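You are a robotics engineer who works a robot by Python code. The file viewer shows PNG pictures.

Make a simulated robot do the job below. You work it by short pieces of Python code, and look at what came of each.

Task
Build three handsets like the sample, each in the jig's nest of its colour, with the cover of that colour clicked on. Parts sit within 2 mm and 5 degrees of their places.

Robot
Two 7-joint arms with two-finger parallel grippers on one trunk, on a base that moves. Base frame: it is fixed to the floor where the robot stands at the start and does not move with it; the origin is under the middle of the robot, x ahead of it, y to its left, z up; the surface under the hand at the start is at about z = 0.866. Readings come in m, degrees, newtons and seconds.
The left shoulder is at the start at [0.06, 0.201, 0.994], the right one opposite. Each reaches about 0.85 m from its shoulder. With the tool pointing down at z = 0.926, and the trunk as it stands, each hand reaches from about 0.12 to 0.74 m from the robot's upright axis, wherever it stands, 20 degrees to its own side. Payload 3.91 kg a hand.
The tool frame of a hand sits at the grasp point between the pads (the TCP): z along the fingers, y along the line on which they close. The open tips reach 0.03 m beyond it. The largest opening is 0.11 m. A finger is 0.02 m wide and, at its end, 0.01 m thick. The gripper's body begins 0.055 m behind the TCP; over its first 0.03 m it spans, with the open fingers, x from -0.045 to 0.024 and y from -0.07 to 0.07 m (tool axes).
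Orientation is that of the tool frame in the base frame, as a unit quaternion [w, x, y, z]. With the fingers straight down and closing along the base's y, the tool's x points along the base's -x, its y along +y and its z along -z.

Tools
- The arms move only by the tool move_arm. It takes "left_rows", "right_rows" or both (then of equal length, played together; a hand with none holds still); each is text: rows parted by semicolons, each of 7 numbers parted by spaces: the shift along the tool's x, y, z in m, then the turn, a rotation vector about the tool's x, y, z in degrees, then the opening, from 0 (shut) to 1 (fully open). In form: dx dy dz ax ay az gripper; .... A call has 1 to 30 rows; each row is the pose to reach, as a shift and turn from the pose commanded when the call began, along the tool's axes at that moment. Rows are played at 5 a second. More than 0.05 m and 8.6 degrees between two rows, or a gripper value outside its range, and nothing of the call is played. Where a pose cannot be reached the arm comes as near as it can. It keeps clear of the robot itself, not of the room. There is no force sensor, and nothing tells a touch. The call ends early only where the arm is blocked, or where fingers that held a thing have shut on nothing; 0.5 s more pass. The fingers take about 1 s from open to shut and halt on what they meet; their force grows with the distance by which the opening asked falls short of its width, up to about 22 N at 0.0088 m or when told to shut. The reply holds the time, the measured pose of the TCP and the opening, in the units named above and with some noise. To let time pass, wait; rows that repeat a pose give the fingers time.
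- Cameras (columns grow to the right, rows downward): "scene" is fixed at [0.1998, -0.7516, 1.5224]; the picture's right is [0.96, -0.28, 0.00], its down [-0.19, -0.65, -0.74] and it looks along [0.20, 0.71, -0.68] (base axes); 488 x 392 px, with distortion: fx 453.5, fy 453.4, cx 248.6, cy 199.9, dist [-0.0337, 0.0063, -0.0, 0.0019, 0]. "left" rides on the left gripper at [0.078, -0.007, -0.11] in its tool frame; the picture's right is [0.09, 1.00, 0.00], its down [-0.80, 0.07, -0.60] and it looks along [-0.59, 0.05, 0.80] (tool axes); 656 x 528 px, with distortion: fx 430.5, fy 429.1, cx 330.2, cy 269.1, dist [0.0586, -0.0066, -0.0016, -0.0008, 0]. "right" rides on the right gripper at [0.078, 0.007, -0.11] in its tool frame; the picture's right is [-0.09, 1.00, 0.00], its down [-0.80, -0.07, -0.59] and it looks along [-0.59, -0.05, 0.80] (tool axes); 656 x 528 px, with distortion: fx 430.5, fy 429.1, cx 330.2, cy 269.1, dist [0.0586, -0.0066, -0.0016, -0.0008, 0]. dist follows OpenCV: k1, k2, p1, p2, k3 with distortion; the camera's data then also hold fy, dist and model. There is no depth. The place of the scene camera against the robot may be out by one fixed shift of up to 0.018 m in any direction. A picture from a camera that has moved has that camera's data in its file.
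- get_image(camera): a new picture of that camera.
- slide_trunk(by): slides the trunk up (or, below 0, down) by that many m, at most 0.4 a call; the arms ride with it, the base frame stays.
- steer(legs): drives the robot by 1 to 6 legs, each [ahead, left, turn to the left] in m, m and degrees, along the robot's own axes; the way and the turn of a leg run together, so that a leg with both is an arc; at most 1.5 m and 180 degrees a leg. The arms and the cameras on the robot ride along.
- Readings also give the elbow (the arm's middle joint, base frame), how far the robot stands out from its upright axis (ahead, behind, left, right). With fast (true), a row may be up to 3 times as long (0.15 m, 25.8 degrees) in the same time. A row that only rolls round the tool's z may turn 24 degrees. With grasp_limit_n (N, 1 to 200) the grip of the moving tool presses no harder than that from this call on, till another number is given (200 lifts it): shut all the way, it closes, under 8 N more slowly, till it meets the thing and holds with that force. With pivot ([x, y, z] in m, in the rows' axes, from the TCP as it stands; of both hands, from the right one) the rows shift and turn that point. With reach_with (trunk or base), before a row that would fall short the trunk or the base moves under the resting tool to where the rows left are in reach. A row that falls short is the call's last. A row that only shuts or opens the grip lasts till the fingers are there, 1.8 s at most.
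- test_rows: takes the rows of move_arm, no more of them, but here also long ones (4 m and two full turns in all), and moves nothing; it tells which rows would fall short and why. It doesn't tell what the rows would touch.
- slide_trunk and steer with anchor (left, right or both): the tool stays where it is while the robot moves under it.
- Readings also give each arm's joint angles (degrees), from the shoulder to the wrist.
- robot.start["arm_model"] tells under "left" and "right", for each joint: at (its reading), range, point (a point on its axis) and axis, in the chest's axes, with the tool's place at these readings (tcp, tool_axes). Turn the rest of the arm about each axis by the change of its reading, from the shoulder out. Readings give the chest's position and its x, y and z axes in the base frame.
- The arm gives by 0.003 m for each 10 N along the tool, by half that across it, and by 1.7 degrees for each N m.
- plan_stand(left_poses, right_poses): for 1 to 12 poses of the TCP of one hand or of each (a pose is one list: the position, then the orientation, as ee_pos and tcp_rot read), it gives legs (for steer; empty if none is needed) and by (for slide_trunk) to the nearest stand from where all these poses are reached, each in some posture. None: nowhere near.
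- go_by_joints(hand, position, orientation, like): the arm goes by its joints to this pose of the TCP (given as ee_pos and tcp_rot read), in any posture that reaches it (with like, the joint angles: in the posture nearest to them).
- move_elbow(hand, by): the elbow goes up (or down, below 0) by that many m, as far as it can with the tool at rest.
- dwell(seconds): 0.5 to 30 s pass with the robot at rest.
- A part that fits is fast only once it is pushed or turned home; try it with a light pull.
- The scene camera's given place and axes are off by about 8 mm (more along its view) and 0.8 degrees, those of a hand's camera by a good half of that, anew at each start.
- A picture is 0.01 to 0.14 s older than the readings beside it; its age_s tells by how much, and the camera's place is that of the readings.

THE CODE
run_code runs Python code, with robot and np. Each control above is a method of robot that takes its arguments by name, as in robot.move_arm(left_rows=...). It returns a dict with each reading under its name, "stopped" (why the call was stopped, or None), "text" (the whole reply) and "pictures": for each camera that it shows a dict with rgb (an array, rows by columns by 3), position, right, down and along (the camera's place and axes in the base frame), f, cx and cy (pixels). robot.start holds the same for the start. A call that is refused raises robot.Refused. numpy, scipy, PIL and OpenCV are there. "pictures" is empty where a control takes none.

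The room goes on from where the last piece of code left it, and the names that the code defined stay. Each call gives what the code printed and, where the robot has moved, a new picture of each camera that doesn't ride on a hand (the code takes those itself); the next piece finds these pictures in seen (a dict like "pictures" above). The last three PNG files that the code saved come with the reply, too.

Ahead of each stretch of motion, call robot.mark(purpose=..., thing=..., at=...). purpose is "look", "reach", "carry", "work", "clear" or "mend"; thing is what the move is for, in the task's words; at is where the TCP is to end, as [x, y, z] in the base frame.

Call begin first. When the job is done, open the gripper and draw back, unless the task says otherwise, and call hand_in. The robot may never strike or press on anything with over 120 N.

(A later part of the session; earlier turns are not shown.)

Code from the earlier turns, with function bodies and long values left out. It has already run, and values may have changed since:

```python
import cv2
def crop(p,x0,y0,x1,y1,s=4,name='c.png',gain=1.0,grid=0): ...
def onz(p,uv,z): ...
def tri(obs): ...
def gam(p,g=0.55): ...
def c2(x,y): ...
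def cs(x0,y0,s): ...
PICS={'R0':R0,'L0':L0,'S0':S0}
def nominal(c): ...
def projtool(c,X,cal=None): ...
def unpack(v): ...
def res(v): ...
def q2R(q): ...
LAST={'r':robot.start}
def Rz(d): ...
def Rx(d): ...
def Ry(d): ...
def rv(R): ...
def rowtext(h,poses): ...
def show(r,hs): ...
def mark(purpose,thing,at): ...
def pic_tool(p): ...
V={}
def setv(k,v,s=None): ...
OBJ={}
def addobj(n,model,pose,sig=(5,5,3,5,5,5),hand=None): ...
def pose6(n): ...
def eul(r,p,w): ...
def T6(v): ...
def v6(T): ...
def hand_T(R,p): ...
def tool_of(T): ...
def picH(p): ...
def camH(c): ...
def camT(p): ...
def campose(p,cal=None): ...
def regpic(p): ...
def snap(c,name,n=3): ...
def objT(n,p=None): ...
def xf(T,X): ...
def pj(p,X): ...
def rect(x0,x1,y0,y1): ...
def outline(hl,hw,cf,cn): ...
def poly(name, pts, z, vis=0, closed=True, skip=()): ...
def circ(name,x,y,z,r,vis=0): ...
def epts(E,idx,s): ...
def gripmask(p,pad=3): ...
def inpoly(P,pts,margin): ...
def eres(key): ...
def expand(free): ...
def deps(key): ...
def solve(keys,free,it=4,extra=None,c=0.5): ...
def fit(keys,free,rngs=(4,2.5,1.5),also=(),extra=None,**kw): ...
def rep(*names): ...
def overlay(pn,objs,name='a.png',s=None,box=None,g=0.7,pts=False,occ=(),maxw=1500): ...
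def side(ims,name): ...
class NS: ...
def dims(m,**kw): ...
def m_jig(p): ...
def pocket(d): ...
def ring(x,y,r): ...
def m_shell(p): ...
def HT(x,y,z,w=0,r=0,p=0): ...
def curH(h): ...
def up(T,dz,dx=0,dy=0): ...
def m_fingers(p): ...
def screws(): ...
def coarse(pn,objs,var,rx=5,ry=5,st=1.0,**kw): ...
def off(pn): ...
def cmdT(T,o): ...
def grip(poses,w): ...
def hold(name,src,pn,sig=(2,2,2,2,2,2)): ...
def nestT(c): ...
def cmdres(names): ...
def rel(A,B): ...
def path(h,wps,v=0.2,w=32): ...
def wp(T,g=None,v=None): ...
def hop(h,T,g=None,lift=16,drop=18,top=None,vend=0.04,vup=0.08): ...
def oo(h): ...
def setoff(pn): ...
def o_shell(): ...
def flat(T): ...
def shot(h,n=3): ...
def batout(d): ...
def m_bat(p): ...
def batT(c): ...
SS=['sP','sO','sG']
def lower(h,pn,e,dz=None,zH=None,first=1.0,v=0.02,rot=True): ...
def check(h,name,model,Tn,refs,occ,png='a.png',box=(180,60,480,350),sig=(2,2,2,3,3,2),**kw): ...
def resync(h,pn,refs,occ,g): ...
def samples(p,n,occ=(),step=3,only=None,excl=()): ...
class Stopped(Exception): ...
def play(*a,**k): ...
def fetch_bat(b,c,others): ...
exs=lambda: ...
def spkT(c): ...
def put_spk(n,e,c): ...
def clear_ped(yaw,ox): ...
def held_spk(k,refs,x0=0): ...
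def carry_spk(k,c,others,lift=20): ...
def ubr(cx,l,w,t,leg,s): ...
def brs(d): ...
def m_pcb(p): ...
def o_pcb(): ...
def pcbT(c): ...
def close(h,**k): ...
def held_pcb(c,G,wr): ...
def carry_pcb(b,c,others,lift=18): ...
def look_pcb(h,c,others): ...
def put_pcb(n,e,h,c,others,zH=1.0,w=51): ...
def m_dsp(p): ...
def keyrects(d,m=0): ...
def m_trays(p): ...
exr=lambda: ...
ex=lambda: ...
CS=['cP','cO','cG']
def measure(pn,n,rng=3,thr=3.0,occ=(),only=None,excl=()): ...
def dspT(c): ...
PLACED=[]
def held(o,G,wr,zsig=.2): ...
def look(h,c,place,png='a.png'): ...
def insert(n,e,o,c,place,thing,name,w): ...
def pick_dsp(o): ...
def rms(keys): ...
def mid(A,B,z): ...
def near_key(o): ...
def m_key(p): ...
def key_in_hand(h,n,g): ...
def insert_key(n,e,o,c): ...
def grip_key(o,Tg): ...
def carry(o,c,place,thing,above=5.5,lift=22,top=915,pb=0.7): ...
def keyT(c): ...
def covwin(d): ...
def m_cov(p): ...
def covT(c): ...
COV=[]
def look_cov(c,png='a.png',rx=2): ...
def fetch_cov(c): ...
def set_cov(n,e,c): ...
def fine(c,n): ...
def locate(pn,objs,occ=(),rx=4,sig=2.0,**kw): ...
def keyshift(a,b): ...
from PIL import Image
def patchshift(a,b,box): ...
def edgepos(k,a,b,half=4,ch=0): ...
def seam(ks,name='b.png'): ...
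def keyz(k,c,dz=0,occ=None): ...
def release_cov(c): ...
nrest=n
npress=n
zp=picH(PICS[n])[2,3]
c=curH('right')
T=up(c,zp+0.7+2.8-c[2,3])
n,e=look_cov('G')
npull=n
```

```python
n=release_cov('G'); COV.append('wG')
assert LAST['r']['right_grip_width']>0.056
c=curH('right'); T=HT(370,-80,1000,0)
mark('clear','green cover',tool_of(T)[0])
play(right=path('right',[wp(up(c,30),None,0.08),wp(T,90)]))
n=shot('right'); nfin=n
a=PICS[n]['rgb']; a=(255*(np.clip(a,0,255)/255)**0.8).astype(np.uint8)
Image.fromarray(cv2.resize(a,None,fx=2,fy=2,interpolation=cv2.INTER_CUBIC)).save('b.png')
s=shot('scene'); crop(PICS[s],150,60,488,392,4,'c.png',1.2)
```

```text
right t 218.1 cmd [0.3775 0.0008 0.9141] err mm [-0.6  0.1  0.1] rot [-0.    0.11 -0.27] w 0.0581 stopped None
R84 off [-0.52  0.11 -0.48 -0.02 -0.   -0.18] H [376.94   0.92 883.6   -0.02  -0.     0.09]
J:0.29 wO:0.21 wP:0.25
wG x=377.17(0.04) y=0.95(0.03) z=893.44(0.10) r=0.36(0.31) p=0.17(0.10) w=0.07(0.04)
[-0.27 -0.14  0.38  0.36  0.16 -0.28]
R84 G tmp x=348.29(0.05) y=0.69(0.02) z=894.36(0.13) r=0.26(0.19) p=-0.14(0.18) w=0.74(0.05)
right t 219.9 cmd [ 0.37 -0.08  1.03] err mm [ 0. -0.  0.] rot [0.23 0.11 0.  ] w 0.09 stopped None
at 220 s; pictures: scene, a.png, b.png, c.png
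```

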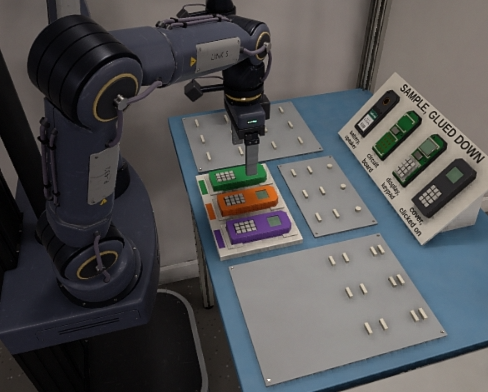

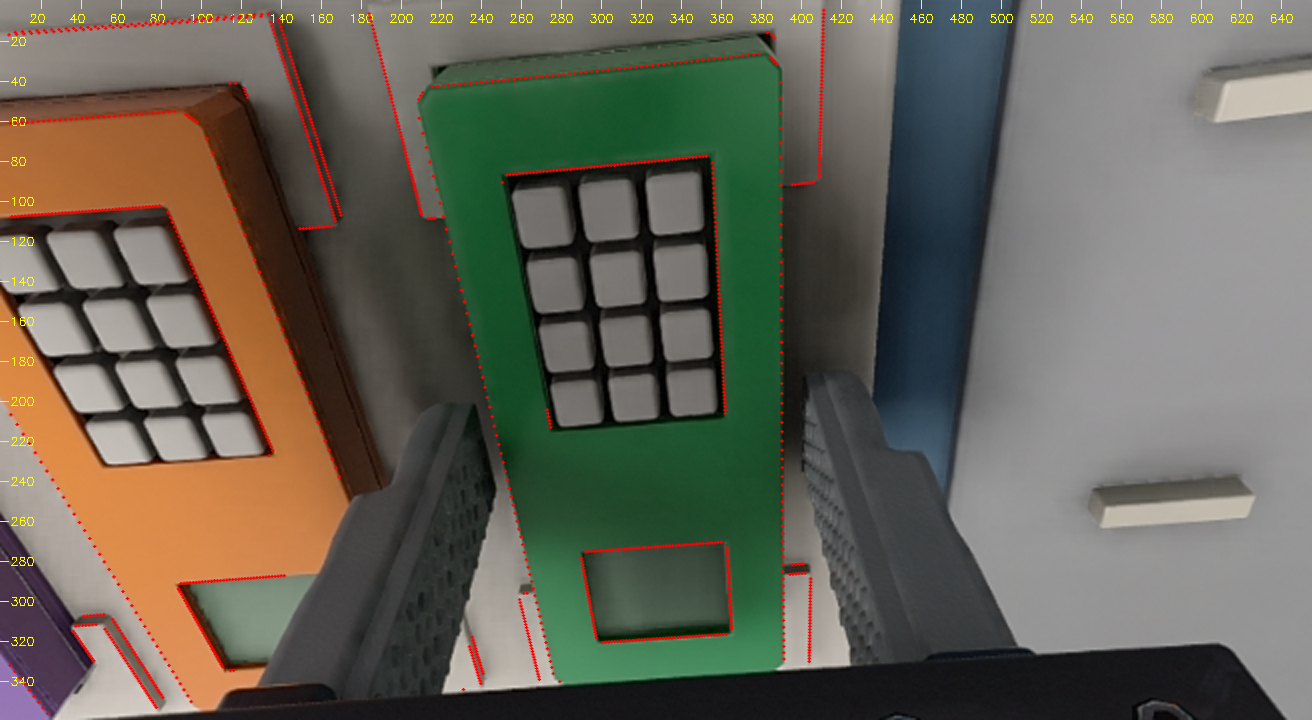

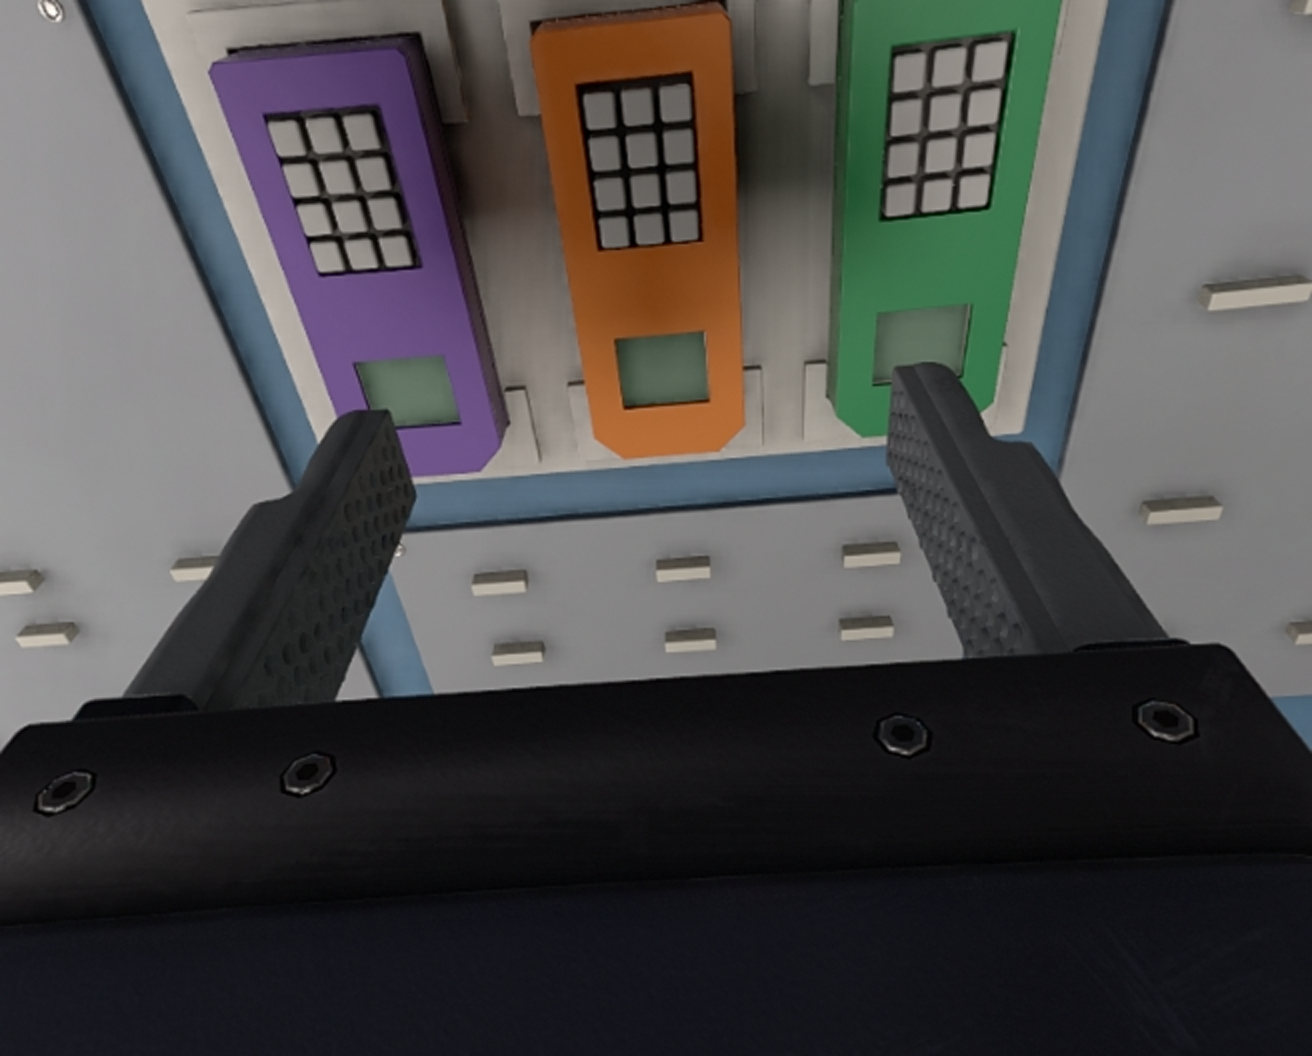

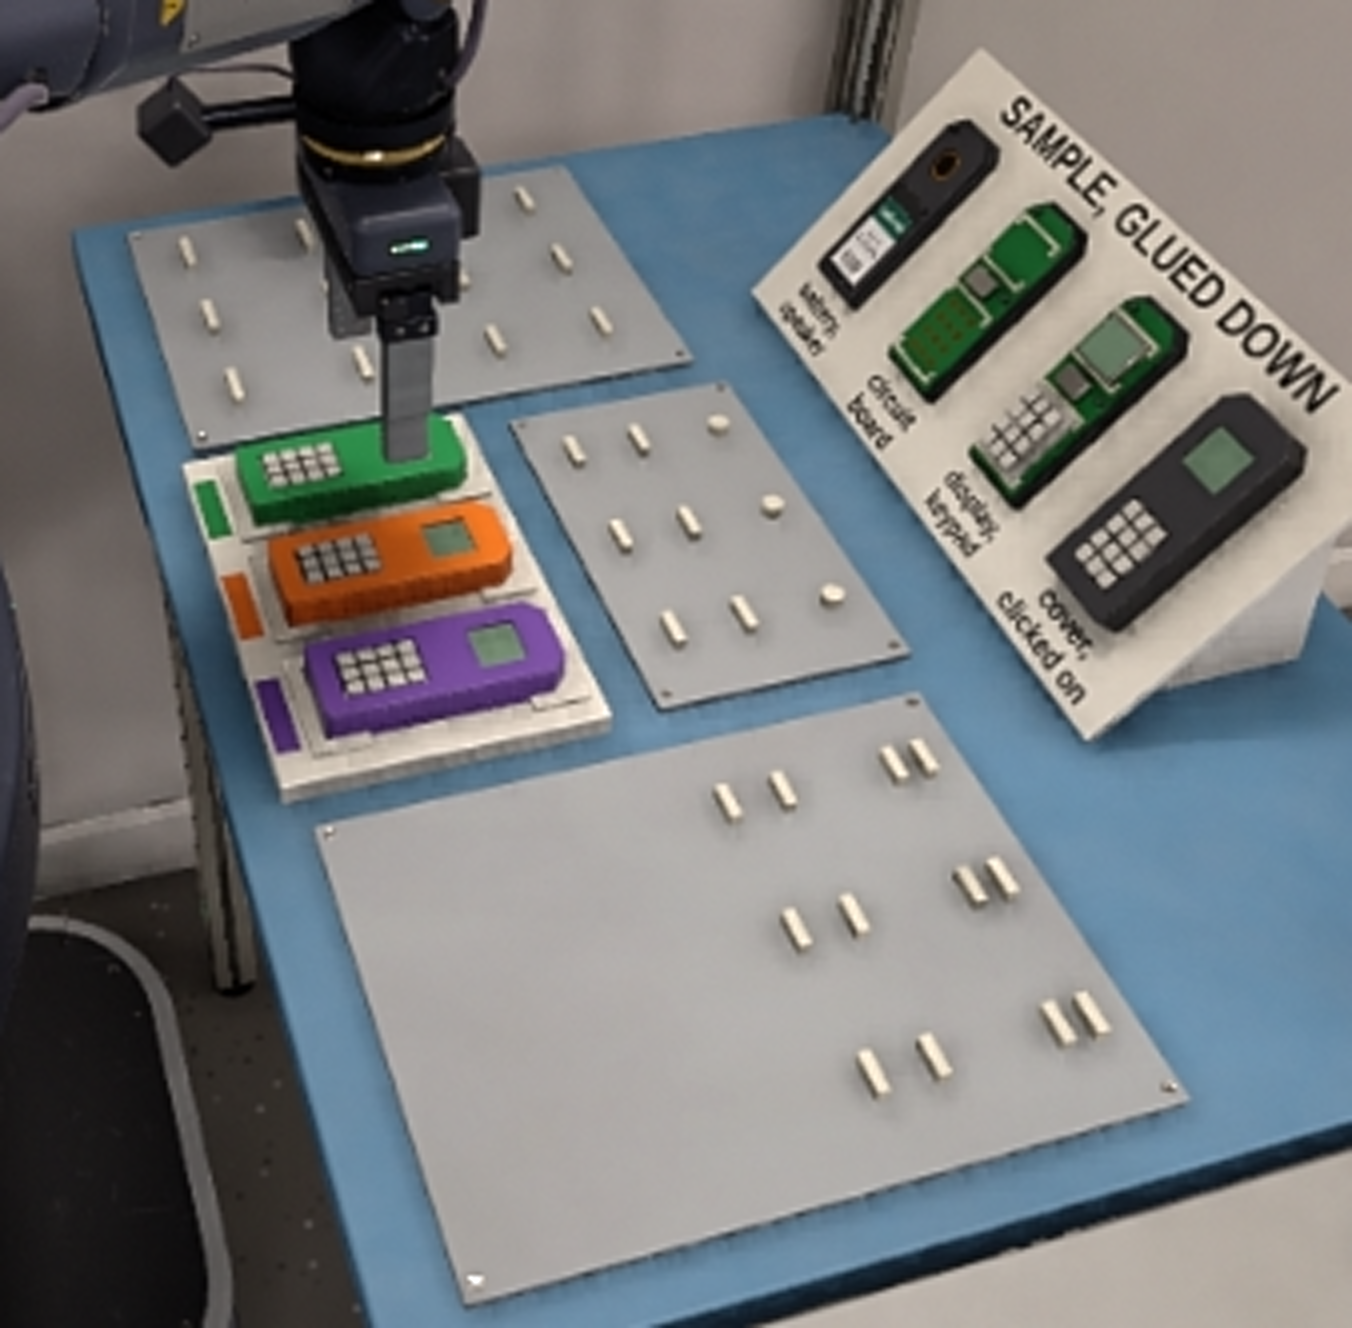

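```python
oc=SS+CS+PLACED+COV
locate(nfin,['J']+COV,occ=oc,rx=3,sig=3)
for c in 'GOP':
    w='w'+c; addobj('f'+c,'cov',pose6(w),(2,2,.5,1,1,2)); OBJ['f'+c]['excl']=['b']
    fit([(nfin,'f'+c)],['f'+c],(3,2,1.2),thr=2)
    print(c,'cover against its nest',rel(nestT(c)@HT(0,0,V['shell.fz']+V['cov.t']),objT('f'+c)))
    keyz(nfin,c,occ=[w]); print('   keypad against its window',rel(objT('f'+c)@HT(V['cov.kx'],0,1.1),objT('tmp')))
r=robot.get_image(camera='left'); print(r['text'][:900])
```

```text
R85 off [ 0.13  0.03  0.04  0.32 -0.02  0.01] H [ 370.13  -79.97 1000.04    0.32   -0.02    0.01]
J:0.31 wO:0.16 wP:0.25 wG:0.15
G cover against its nest [-0.75 -0.09  0.92  0.05  0.25  0.13]
R85 G tmp x=348.40(0.08) y=0.64(0.10) z=894.54(0.33) r=0.36(0.30) p=0.05(0.30) w=0.81(0.08)
   keypad against its window [ 0.41 -0.2  -0.56  0.31 -0.24  0.69]
O cover against its nest [ 0.2   0.43 -0.14  0.52  0.    0.05]
R85 O tmp x=349.38(0.09) y=-78.43(0.02) z=894.86(0.37) r=0.05(0.45) p=0.59(0.40) w=-0.25(0.07)
   keypad against its window [ 0.45  0.25  0.92 -0.45  0.55 -0.3 ]
P cover against its nest [ 0.65 -0.64 -0.25  0.18 -0.13 -0.  ]
R85 P tmp x=349.43(0.08) y=-160.51(0.13) z=893.96(0.35) r=0.87(0.27) p=-0.45(0.27) w=0.12(0.09)
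   keypad against its window [ 0.06 -0.75  0.18  0.71 -0.36  0.13]
taken
at 220 s; pictures: none, as the robot has not moved
```

Request:
hand_in()

```text
Handed in.
```

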